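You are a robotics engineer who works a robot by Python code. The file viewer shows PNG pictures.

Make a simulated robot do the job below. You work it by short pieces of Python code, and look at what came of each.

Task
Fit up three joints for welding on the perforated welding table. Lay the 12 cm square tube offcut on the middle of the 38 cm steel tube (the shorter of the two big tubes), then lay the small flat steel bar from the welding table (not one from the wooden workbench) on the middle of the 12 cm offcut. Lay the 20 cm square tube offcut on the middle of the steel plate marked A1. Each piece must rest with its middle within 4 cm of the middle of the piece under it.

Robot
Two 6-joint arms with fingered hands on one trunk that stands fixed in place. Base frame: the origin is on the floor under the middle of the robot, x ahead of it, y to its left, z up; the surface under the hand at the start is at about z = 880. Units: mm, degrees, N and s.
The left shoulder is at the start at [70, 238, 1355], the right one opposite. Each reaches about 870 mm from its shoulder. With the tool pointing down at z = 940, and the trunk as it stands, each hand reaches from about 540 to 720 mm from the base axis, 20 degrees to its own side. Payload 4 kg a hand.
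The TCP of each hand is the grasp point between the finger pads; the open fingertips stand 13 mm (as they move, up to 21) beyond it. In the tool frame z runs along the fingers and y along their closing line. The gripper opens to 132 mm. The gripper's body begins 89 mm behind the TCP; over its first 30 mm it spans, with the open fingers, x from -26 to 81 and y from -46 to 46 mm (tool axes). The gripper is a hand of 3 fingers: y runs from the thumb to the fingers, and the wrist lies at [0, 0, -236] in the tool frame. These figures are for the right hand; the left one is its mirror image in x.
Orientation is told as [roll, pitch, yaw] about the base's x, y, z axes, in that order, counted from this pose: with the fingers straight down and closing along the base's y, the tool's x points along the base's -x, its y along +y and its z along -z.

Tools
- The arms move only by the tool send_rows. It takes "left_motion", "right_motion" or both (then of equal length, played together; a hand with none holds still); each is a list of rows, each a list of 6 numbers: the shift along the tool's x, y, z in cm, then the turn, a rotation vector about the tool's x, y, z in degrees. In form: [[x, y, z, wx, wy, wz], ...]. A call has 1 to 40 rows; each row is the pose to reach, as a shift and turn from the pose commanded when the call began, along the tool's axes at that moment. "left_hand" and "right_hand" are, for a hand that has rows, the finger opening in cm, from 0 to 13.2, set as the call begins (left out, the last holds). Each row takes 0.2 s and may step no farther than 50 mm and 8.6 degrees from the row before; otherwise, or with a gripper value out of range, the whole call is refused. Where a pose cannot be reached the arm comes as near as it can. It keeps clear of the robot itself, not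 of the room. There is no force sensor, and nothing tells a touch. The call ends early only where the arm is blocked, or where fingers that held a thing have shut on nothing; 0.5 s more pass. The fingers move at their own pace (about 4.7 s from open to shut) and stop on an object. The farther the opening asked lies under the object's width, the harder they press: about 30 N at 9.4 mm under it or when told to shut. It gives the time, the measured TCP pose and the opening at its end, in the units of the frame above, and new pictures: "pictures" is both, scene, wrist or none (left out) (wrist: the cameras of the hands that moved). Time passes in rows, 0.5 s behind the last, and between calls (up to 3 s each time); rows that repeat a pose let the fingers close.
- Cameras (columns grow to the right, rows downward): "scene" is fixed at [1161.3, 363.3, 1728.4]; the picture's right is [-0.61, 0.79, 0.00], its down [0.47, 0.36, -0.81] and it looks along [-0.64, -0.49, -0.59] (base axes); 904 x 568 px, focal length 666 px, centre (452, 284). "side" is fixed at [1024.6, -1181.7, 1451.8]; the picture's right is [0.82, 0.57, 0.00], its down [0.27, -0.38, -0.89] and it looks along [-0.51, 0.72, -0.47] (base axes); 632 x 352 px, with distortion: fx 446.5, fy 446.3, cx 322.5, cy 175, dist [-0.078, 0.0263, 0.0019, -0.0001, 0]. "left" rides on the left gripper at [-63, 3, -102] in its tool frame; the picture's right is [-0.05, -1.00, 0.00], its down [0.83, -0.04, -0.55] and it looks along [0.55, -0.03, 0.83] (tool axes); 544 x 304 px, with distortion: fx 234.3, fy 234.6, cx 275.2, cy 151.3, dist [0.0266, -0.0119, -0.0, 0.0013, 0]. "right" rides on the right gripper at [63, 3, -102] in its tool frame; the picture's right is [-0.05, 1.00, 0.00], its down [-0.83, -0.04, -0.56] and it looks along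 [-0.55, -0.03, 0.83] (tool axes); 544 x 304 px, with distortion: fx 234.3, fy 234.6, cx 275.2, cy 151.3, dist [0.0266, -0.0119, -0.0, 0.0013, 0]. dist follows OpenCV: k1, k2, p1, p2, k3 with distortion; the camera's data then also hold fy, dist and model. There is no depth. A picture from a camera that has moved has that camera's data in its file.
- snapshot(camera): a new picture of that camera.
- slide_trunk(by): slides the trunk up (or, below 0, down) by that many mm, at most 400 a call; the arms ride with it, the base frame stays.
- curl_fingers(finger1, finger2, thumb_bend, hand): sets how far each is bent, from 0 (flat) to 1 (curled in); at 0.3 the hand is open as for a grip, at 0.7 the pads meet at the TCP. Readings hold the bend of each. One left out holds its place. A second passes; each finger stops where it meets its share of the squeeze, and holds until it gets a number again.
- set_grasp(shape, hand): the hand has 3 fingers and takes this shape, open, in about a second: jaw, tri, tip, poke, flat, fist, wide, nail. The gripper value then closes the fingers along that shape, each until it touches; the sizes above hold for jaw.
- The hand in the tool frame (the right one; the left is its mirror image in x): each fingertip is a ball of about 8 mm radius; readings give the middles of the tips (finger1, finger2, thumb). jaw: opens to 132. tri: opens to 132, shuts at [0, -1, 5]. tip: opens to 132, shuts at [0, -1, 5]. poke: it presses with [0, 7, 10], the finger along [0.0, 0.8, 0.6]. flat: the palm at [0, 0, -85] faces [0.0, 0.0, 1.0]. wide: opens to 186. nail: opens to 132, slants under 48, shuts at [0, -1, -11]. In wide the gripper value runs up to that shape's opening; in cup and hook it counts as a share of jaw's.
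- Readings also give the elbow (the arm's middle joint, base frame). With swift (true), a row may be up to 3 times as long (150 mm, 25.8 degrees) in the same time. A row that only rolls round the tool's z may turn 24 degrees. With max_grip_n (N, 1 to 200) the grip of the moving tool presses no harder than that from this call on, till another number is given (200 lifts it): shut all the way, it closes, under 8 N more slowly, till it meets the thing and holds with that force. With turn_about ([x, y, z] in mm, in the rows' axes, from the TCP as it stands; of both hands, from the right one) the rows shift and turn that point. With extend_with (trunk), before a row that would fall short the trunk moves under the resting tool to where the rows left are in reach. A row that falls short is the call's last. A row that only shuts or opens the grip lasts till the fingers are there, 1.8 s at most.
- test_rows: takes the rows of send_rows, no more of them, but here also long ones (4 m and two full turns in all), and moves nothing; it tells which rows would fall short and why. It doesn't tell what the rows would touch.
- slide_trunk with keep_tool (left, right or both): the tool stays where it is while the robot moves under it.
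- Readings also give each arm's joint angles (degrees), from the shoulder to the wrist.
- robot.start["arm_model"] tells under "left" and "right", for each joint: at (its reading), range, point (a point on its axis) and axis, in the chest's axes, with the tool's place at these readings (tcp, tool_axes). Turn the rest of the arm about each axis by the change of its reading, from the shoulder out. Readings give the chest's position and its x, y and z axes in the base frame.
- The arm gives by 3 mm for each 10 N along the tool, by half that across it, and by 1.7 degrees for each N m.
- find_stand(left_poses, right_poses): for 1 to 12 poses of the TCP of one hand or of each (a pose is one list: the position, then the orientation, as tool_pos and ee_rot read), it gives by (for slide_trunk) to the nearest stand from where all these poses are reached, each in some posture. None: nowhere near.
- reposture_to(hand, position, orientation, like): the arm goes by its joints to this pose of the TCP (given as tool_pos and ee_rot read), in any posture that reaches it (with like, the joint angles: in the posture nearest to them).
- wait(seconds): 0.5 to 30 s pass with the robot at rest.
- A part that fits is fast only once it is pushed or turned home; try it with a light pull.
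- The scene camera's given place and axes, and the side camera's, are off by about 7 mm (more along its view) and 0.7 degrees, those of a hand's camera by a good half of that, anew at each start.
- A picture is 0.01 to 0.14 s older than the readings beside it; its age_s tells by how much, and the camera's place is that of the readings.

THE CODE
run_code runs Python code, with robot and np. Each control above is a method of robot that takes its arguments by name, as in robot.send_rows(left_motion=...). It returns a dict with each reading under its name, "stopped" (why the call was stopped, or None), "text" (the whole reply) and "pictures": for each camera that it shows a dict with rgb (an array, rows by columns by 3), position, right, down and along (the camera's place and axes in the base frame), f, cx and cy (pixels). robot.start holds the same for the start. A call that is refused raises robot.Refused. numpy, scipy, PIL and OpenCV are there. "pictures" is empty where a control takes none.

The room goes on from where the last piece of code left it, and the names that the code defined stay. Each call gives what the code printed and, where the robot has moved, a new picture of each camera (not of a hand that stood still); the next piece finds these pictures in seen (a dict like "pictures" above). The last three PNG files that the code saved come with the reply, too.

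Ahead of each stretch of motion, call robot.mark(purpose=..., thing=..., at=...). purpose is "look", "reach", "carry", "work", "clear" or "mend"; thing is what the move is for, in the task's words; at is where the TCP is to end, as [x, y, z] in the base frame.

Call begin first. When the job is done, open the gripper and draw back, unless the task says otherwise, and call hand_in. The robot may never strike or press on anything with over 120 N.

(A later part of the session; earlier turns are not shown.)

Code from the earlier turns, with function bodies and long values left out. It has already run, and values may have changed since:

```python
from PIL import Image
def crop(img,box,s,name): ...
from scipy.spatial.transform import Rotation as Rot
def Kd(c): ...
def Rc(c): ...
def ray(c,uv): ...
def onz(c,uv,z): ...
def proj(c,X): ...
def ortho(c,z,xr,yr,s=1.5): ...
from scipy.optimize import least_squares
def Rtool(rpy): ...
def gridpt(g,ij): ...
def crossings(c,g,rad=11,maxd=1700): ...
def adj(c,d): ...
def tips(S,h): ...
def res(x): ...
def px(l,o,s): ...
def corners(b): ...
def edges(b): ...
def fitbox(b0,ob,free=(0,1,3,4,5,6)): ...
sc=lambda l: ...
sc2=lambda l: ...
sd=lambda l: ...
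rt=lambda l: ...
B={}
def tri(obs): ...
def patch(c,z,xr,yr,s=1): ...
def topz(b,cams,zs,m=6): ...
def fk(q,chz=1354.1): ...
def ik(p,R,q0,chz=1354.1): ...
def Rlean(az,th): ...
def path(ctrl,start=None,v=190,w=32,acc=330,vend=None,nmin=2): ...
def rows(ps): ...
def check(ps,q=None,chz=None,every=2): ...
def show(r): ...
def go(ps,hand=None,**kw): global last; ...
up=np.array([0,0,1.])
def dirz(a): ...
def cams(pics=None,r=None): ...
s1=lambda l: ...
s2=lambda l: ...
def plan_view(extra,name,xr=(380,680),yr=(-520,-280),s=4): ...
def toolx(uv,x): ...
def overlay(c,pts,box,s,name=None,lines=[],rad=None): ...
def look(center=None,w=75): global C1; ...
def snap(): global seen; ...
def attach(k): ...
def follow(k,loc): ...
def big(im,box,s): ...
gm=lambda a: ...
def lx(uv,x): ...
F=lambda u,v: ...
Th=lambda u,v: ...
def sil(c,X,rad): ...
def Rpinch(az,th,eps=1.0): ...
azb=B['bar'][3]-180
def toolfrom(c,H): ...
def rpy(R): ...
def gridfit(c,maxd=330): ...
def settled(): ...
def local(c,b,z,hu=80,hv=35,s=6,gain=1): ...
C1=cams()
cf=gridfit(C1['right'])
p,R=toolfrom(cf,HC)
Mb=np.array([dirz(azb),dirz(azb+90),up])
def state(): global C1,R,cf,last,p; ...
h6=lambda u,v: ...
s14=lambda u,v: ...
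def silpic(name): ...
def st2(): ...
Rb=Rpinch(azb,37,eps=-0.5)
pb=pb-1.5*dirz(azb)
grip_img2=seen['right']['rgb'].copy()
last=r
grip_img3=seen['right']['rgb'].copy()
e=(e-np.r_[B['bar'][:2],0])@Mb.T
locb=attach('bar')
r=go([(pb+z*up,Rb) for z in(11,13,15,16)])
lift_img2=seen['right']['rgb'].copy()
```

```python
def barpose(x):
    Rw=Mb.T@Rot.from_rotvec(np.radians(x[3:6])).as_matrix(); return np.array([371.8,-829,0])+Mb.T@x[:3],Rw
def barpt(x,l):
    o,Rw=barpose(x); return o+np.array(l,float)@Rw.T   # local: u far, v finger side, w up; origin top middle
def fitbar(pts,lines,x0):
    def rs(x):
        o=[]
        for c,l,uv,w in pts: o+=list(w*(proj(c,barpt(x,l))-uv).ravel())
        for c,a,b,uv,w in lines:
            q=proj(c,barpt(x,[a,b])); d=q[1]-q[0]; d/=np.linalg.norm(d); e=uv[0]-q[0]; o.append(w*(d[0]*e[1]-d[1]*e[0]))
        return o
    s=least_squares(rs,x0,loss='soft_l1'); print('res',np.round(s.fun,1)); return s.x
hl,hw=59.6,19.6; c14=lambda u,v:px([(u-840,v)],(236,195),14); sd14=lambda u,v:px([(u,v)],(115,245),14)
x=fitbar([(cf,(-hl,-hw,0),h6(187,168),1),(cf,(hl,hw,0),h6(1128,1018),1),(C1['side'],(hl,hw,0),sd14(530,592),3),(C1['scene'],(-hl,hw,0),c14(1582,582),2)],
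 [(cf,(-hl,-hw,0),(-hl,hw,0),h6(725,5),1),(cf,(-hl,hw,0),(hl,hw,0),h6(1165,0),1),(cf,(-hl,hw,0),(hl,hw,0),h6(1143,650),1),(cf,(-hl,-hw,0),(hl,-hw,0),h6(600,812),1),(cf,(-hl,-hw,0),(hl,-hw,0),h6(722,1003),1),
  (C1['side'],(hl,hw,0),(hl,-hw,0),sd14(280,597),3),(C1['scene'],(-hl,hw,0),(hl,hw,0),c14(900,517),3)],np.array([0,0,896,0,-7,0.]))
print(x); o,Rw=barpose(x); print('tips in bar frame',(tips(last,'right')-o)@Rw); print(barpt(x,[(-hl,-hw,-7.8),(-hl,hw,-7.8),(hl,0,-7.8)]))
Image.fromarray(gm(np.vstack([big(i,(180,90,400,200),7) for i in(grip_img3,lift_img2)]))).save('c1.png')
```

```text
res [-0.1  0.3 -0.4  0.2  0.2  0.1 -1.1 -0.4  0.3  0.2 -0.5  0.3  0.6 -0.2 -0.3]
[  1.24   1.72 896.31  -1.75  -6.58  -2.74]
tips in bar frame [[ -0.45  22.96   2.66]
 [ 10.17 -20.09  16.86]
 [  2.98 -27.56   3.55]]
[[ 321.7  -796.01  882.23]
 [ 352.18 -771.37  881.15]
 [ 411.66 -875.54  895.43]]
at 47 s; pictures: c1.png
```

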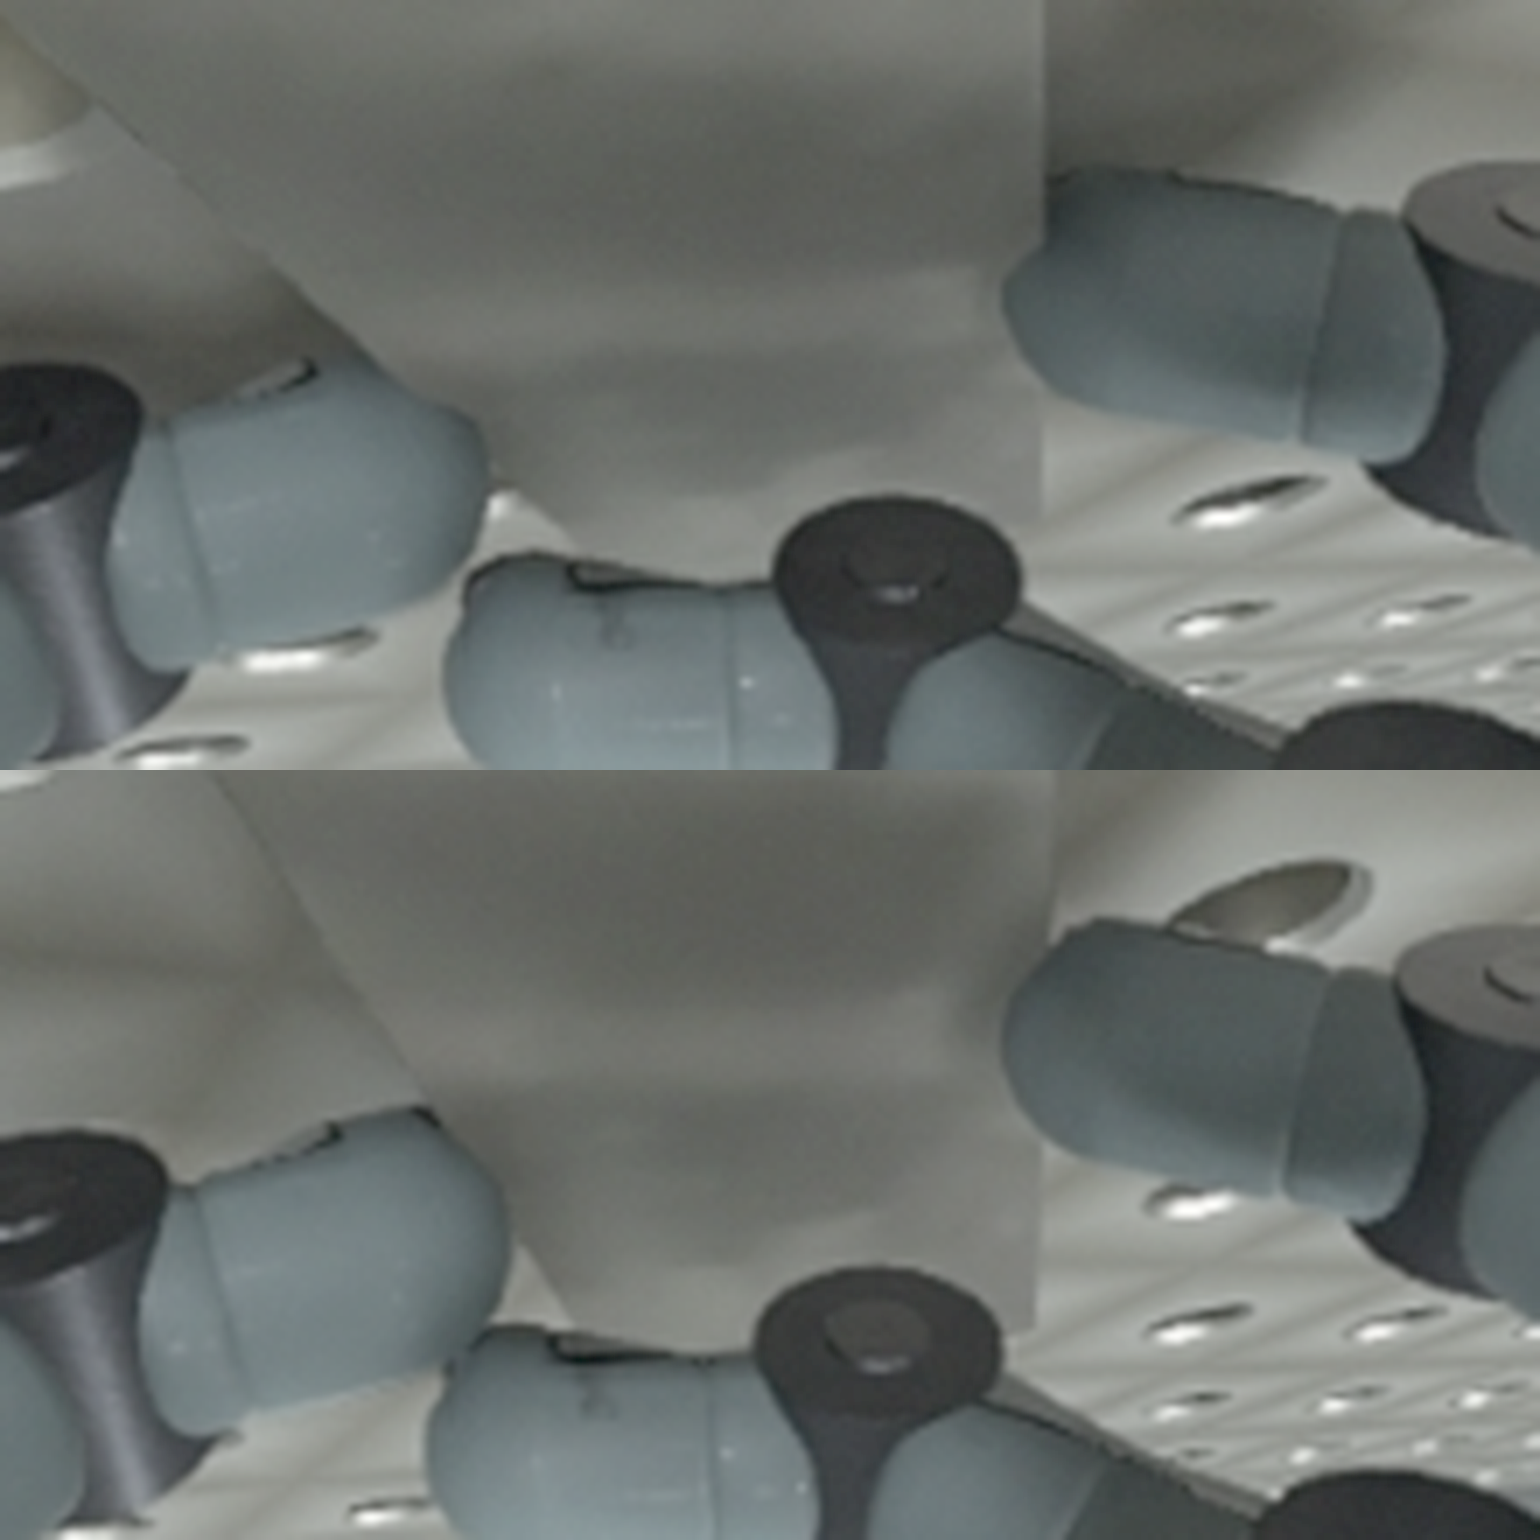

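```python
r=robot.wait(seconds=1.5); last=r; show(r)
st2(); lift_img3=seen['right']['rgb'].copy()
Image.fromarray(gm(np.vstack([big(i,(180,90,400,200),7) for i in(lift_img2,lift_img3)]))).save('c3.png')
```

```text
stopped None clock 48.3 chest z 1354.2
tool_pos [375.9, -842.1, 895.1]
ee_rot [10.6, -35.7, -63.9]
gripper_width 15.1
bend [0.6, 0.84, 0.53]
fingertips [[12.6, 29.5, -7.9], [-11.8, -8.9, -17.8], [-0.7, -19.3, -10.5]]
joint angles [-9.6, 65.2, 0.0, 48.7, -109.1, 29.6, 114.3]
elbow [76.9, -530.1, 1219.7]
err [ 1.04  0.24 -1.27] [ 0.04  0.1  -0.18]
settled [ 374.85 -839.36  894.79] [ 10.54 -35.74 -63.92] err [-0.01  2.98 -1.58]
9 crossings; corr [-1.3  -3.25 -0.11  0.   -0.12  0.17] res 0.13462186035960697
by grid [ 373.9  -842.43  894.8 ] [ 10.67 -35.8  -63.83]
[[  1.52  23.89 898.15]
 [  8.46 -19.13 914.55]
 [  2.53 -26.68 900.68]]
at 48 s; pictures: scene, side, c1.png, c2.png, c3.png
```

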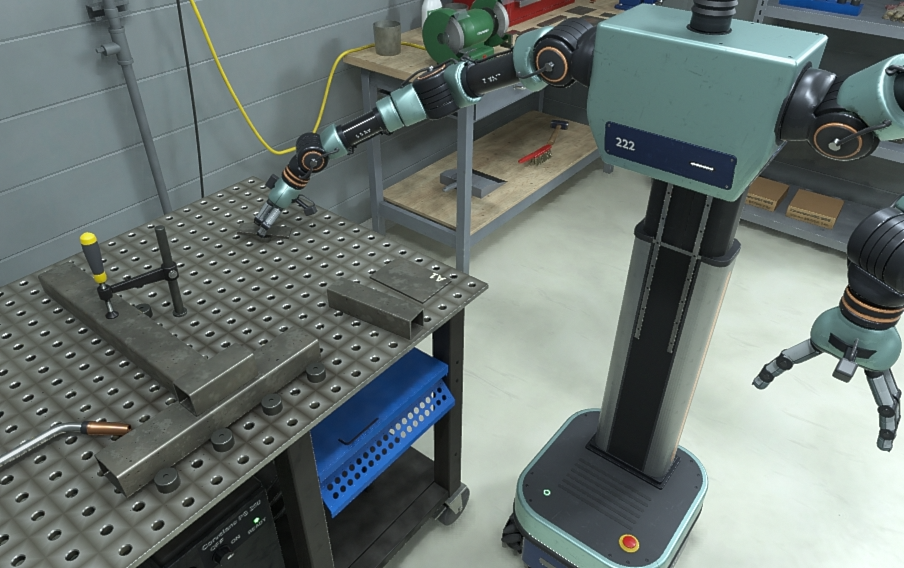

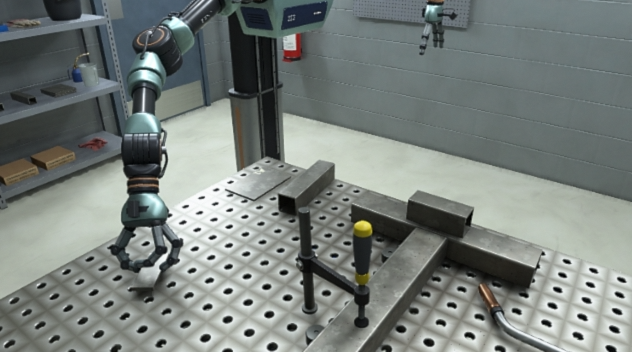

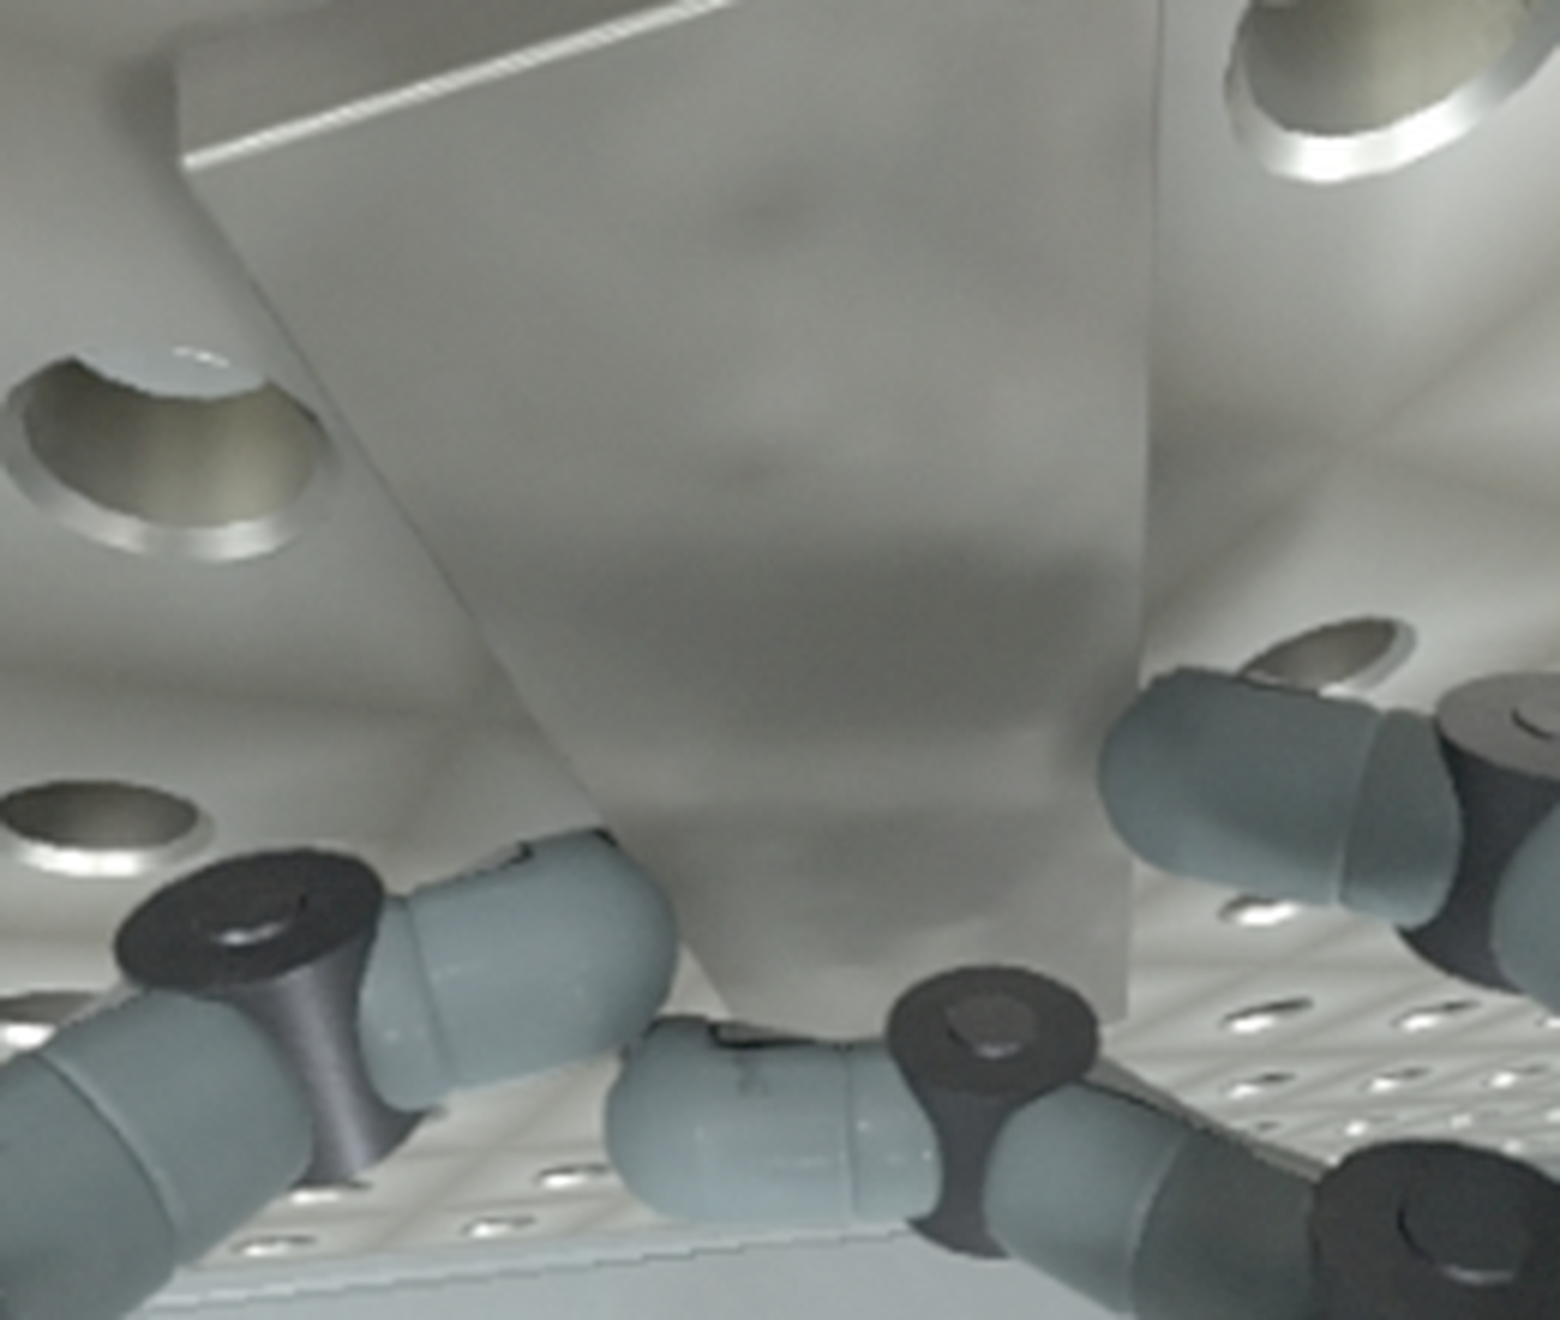

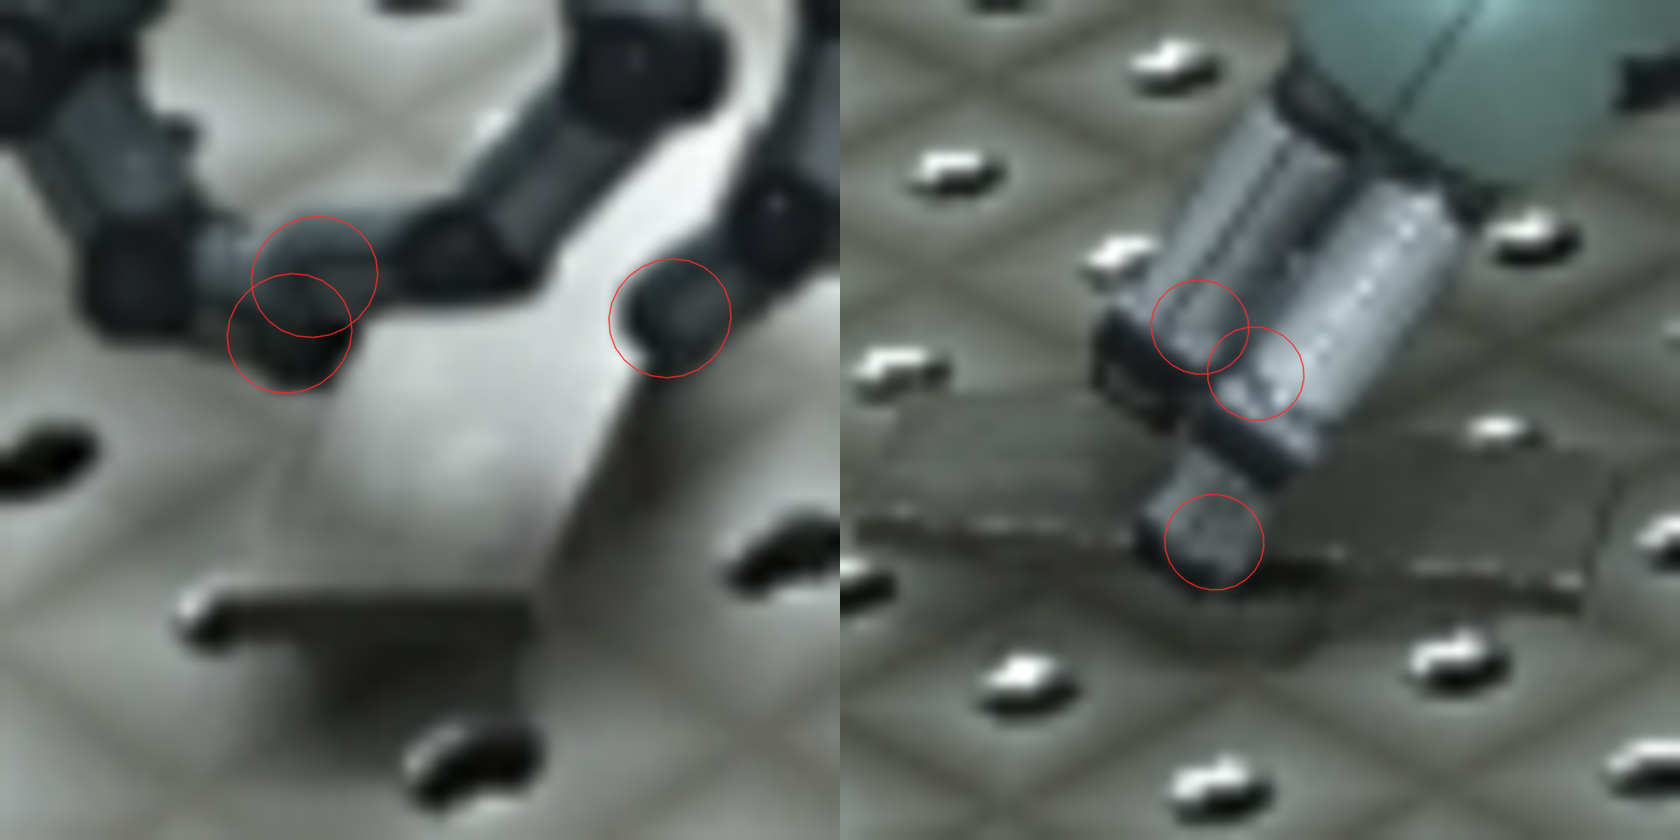

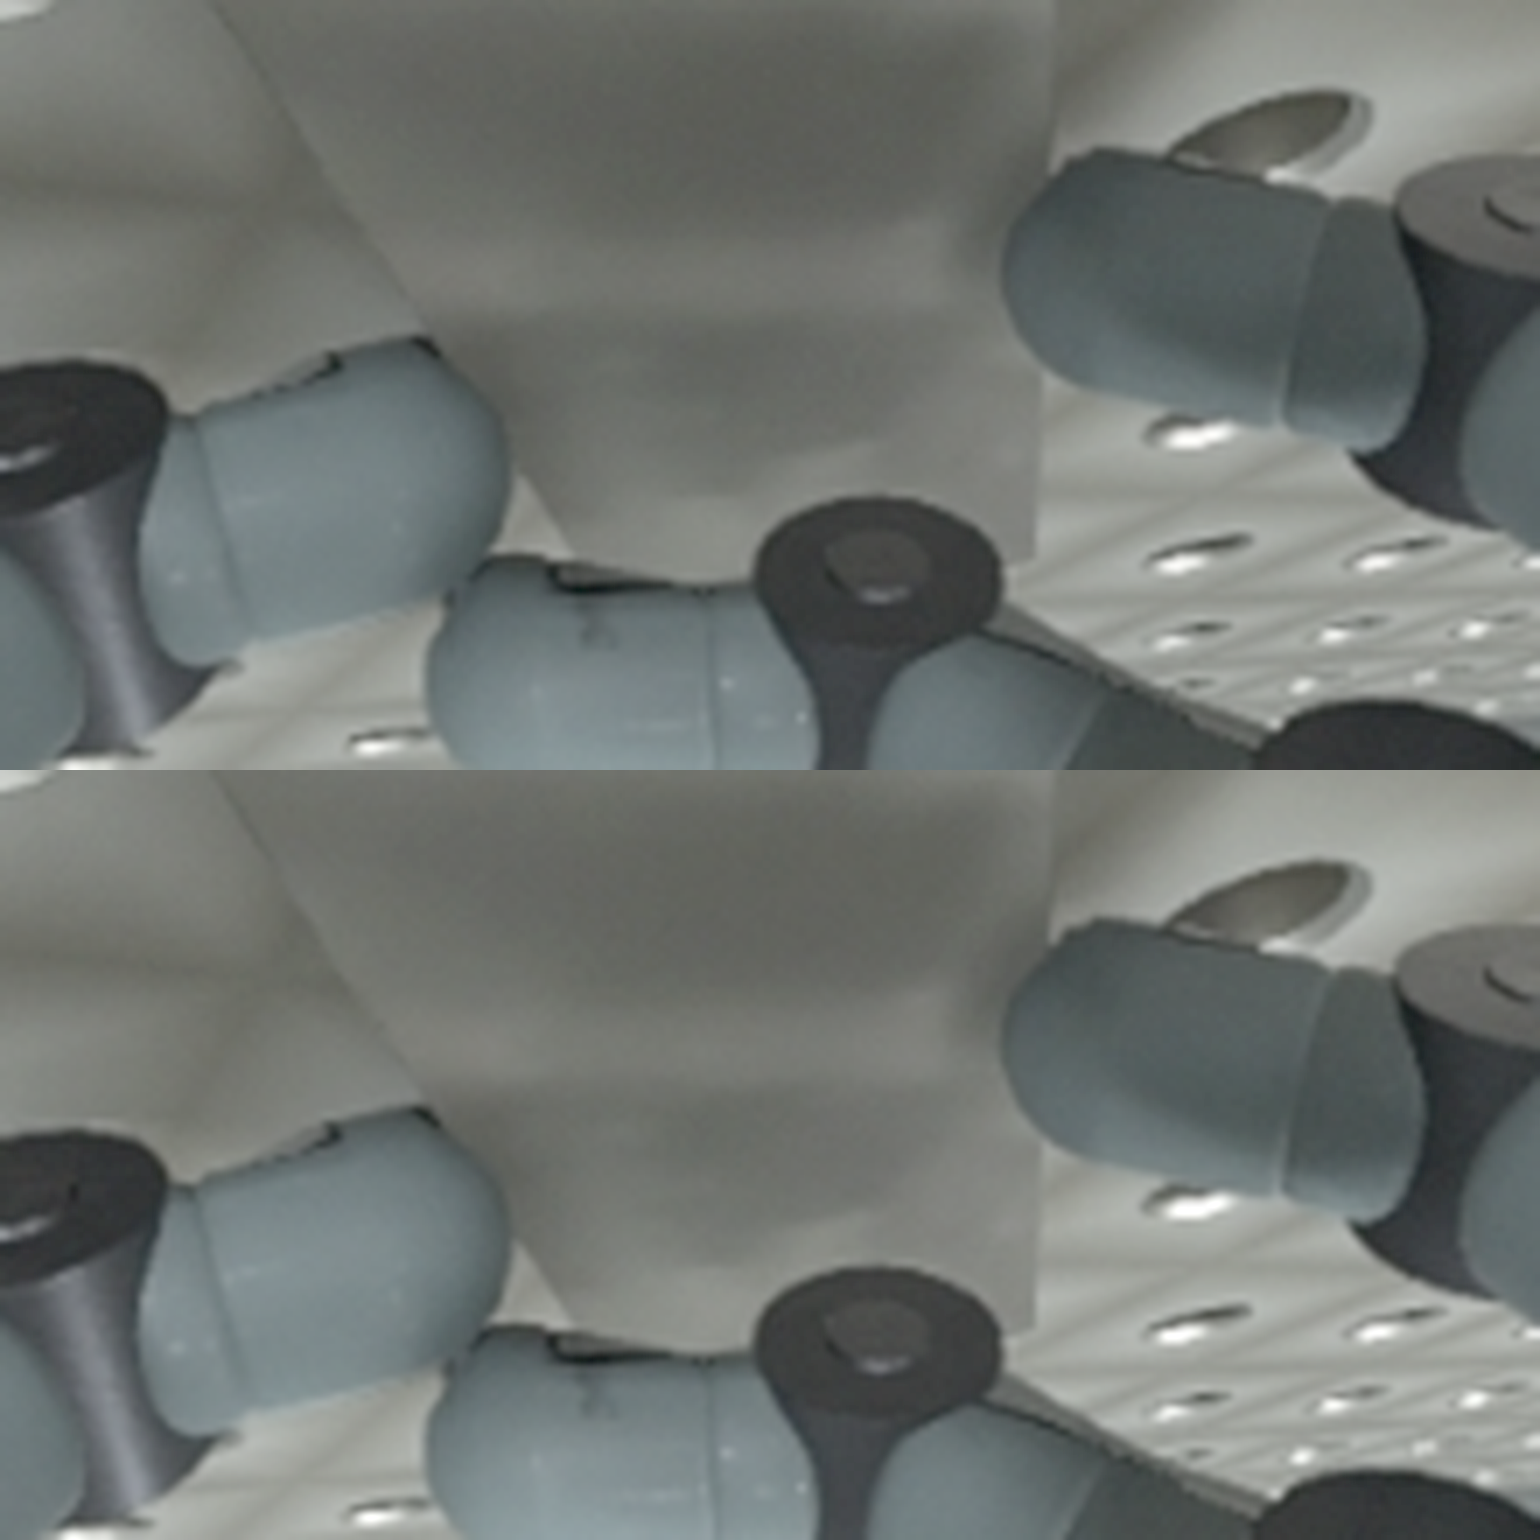

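```python
robot.mark(purpose="carry",thing="small flat steel bar",at=(pb+28*up).round(1).tolist())
r=go(path([(pb+28*up,Rb)],v=14,acc=20,vend=20))
st2(); lift_img4=seen['right']['rgb'].copy()
Image.fromarray(gm(np.vstack([big(i,(180,90,400,200),7) for i in(lift_img3,lift_img4)]))).save('c3.png')
```

```text
stopped None clock 49.9 chest z 1354.2
tool_pos [376.6, -842.4, 907.2]
ee_rot [10.6, -35.7, -64.1]
gripper_width 15.1
bend [0.6, 0.84, 0.53]
fingertips [[12.2, 28.5, -8.1], [-11.8, -8.9, -17.8], [-0.7, -19.3, -10.5]]
joint angles [-12.6, 67.6, 0.0, 51.1, -107.8, 29.5, 117.0]
elbow [74.3, -532.4, 1231.5]
err [ 1.74 -0.06 -1.17] [ 0.04  0.1  -0.38]
settled [ 376.14 -841.39  906.54] [ 10.54 -35.66 -63.91] err [ 1.28  0.96 -1.83]
9 crossings; corr [-1.54 -1.72  0.07 -0.07 -0.05  0.01] res 0.05726931768671213
by grid [ 374.66 -843.16  906.78] [ 10.56 -35.75 -63.91]
[[  2.68  22.94 910.35]
 [  9.5  -19.01 926.55]
 [  3.53 -26.57 912.69]]
at 50 s; pictures: scene, right, side, c1.png, c2.png, c3.png
```

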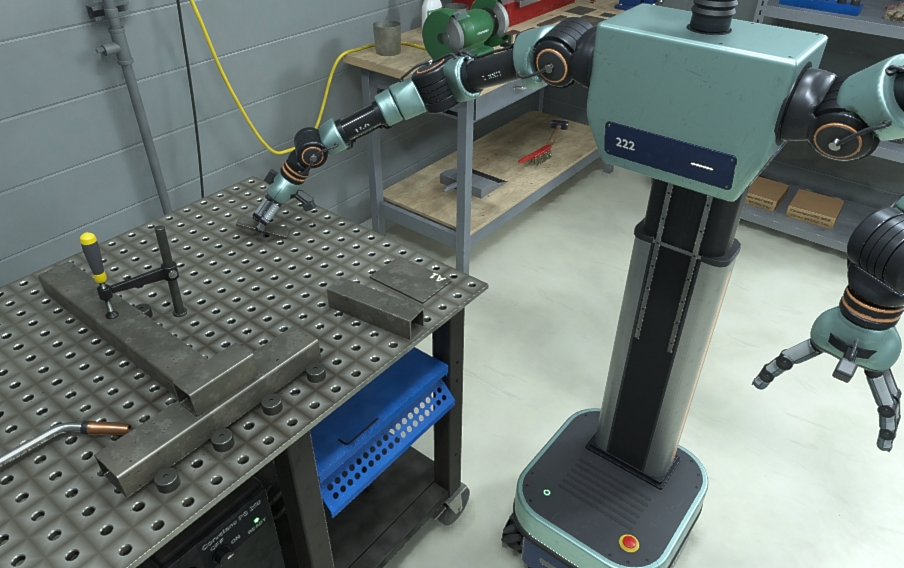

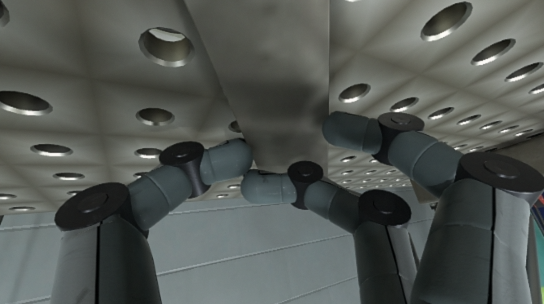

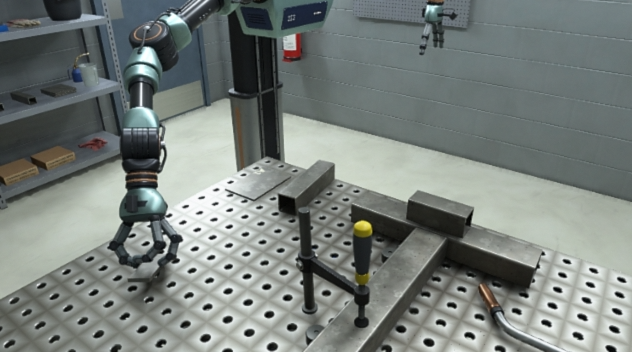

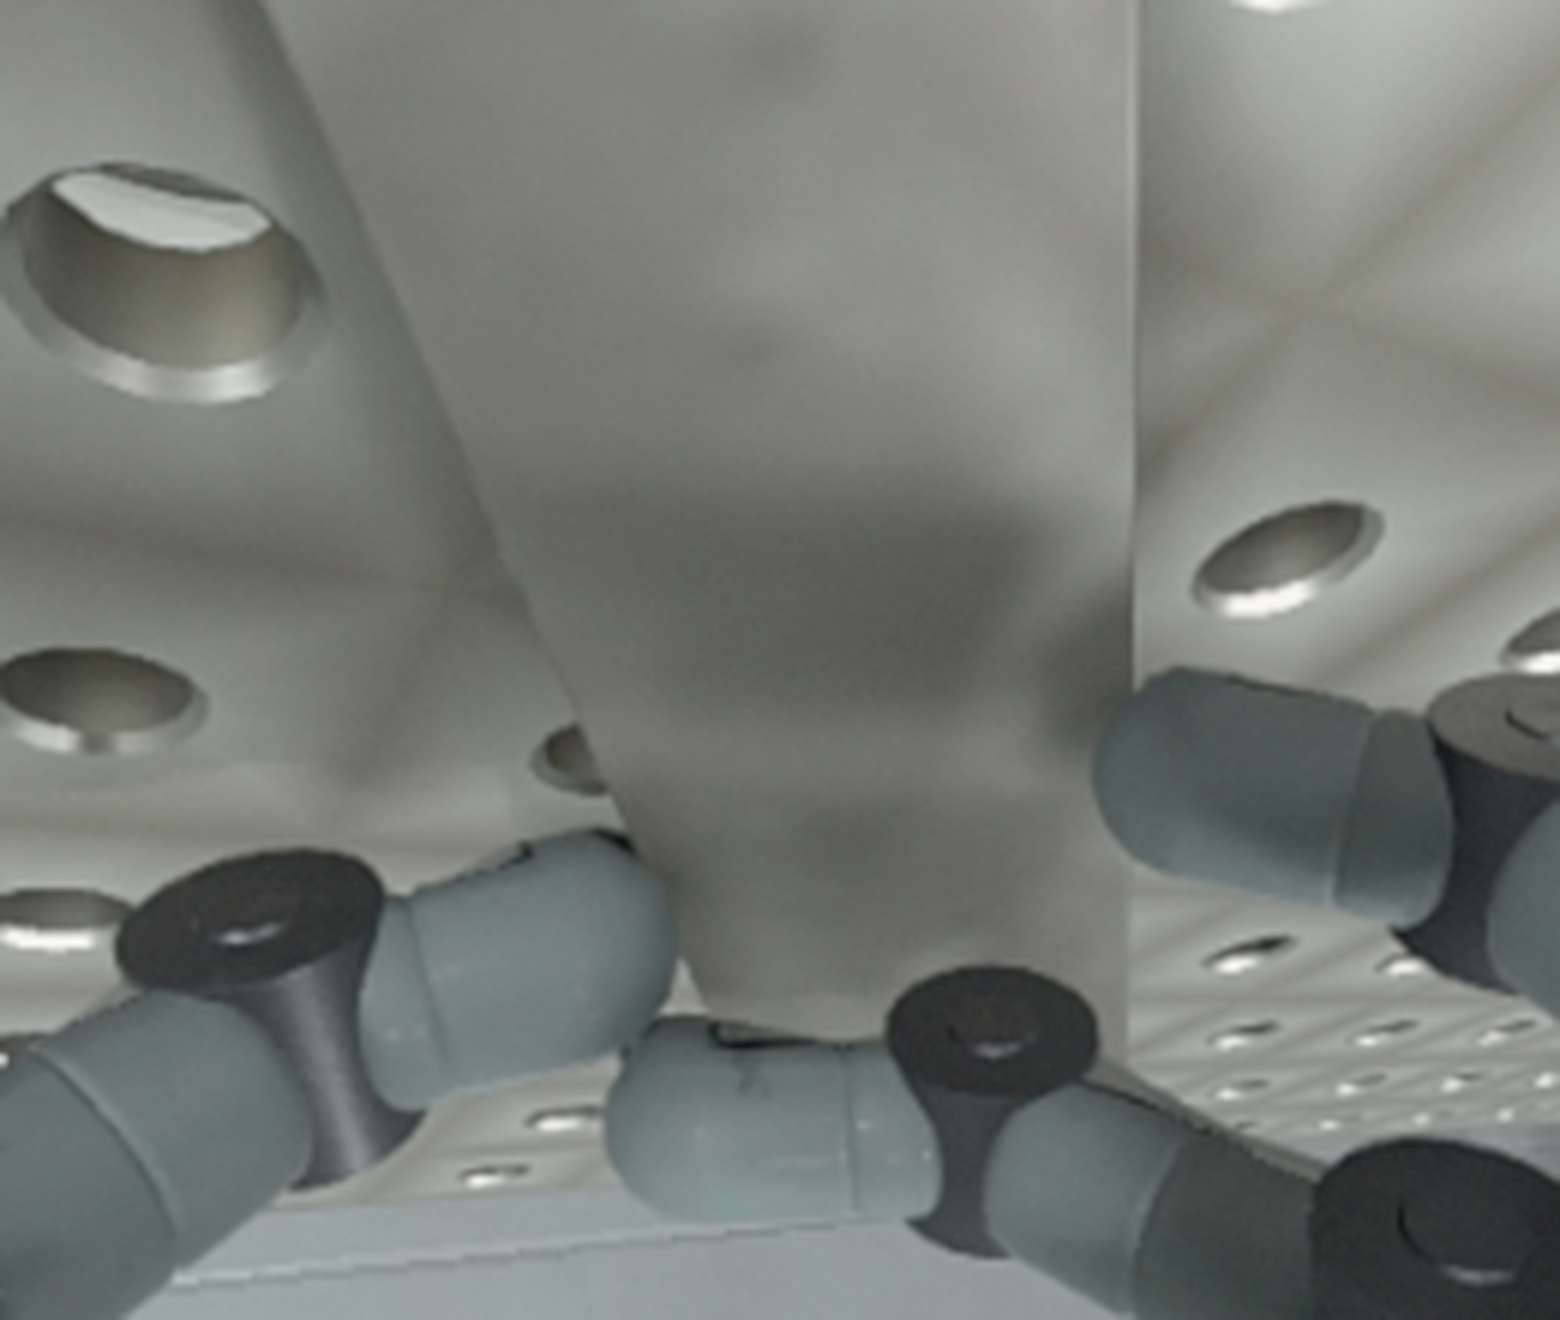

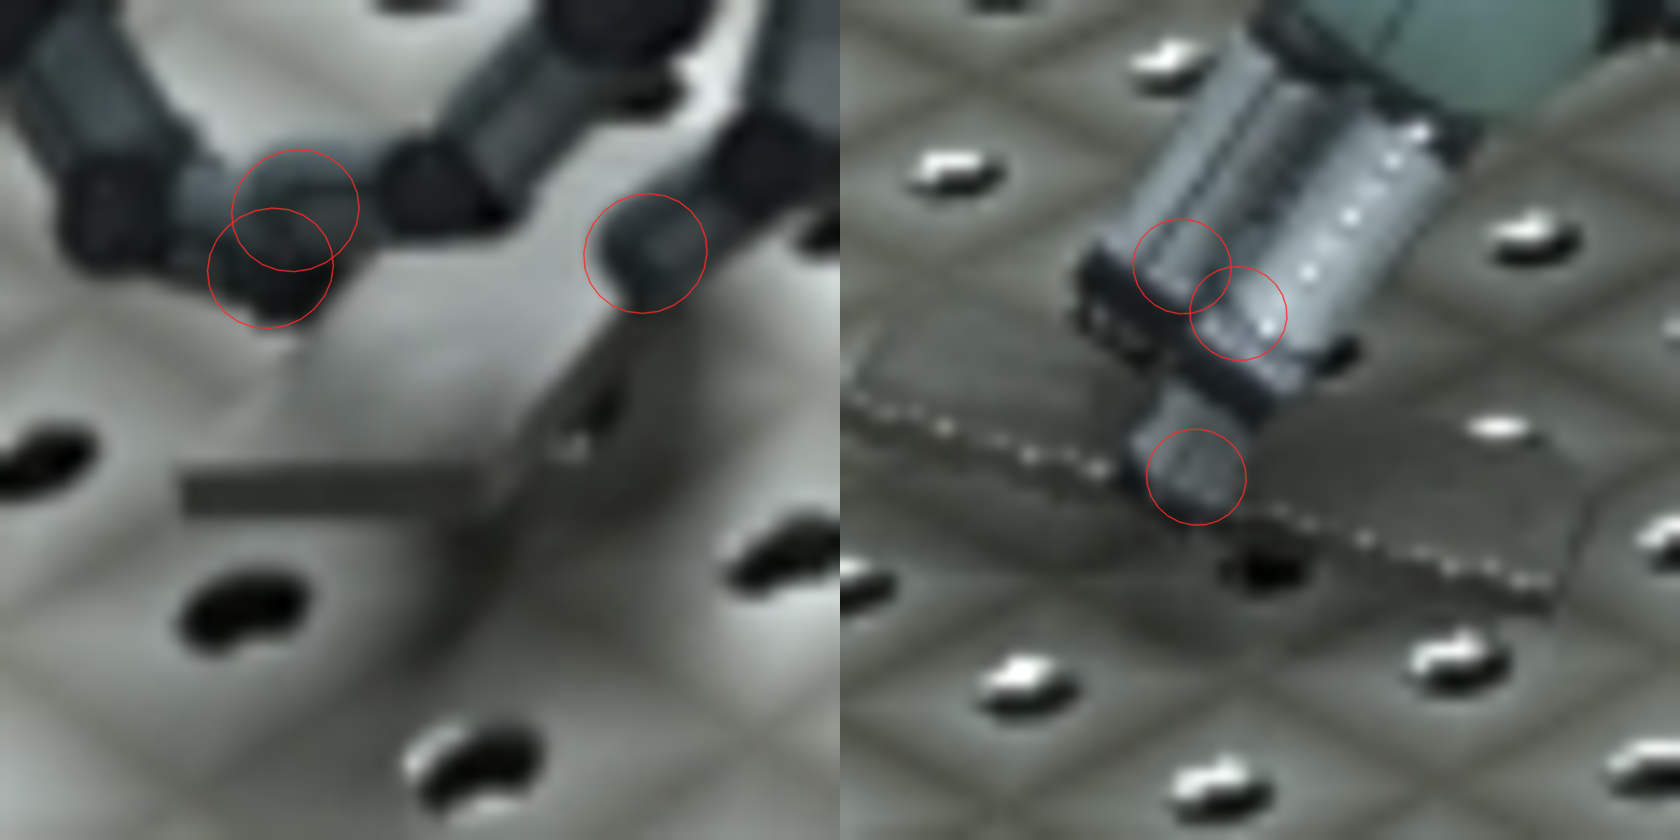

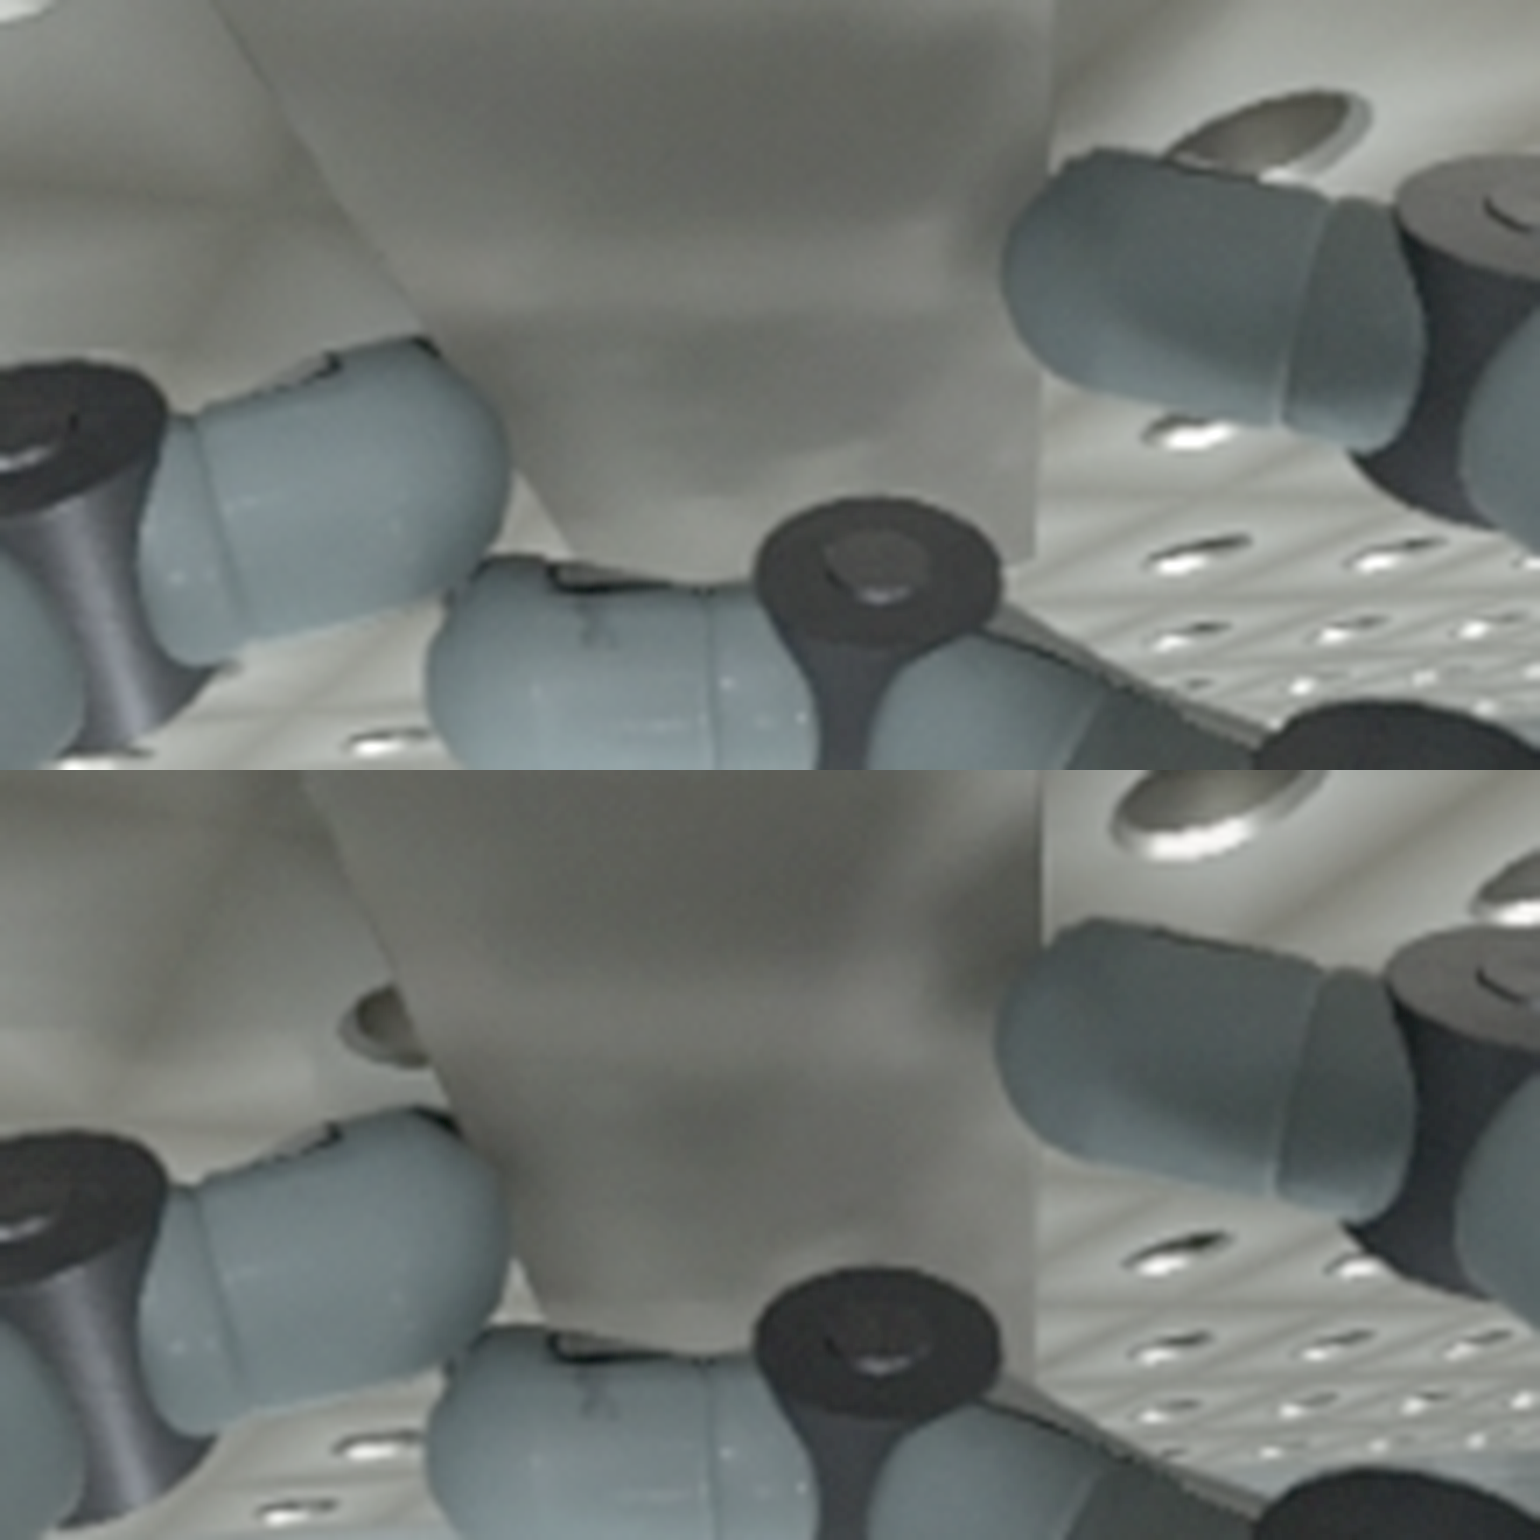

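```python
x_old=x.copy(); o_old,Rw_old=barpose(x_old); p_old=np.array([374.43,-841.91,894.98]); R_old=Rtool([10.44,-35.76,-63.93])
x=fitbar([(C1['side'],(hl,hw,0),sd14(492,462),3),(C1['side'],(hl,-hw,0),sd14(177,468),3),(C1['scene'],(-hl,hw,0),c14(1555,587),3)],
 [(cf,(-hl,hw,0),(hl,hw,0),h6(1138,0),1),(cf,(-hl,hw,0),(hl,hw,0),h6(1132,650),1),(cf,(-hl,hw,0),(hl,hw,0),h6(1128,1040),1),(cf,(-hl,-hw,0),(hl,-hw,0),h6(262,0),1),(cf,(-hl,-hw,0),(hl,-hw,0),h6(607,785),1),(cf,(-hl,-hw,0),(hl,-hw,0),h6(705,1005),1),
  (C1['scene'],(-hl,hw,0),(hl,hw,0),c14(943,427),3)],np.array([3,0,907,-2,-18,-3.]))
print(x); o,Rw=barpose(x); print('tips in bar frame',(tips(last,'right')-o)@Rw); print(barpt(x,[(-hl,-hw,-7.8),(-hl,hw,-7.8),(hl,0,-7.8)]))
# points of the two side faces that kept their place in the hand
for s in(1,-1):
    f=lambda a:R.T@(barpt(x,(a[0],s*hw,a[1]))-p)-R_old.T@(barpt(x_old,(a[0],s*hw,a[1]))-p_old)
    so=least_squares(f,[0,-4]); print(s,so.x,so.fun,'tool',R.T@(barpt(x,(so.x[0],s*hw,so.x[1]))-p))
cb=lambda x:barpt(x,[(i*hl,j*hw,h) for h in(-7.8,0) for i,j in((1,1),(1,-1),(-1,-1),(-1,1))])
overlay(cf,[],(0,0,544,304),3,'c1.png',edges(cb(x)));
Image.fromarray(np.hstack([overlay(C1['side'],[],(115,245,175,305),14,None,edges(cb(x))),overlay(C1['scene'],[],(232,195,292,255),14,None,edges(cb(x)))])).save('c2.png')
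```

```text
res [-1.6  0.3  0.4 -0.2  0.2  0.  -0.1  0.   0.2 -0.1  0.4  0.4 -0.2]
[  1.29   1.17 905.6   -0.84 -16.86  -4.54]
tips in bar frame [[  1.06  21.86   4.71]
 [ 15.45 -19.45  17.15]
 [  6.31 -27.42   5.42]]
[[ 324.76 -797.43  880.89]
 [ 356.   -773.74  880.78]
 [ 409.39 -876.41  915.44]]
1 [10.64 -4.63] [-0.04 -0.21  0.03] tool [ 5.97 26.34  3.76]
-1 [ 14.17 -12.64] [-0.04 -0.21  0.03] tool [ -0.88 -12.8    9.67]
at 50 s; pictures: c1.png, c2.png
```

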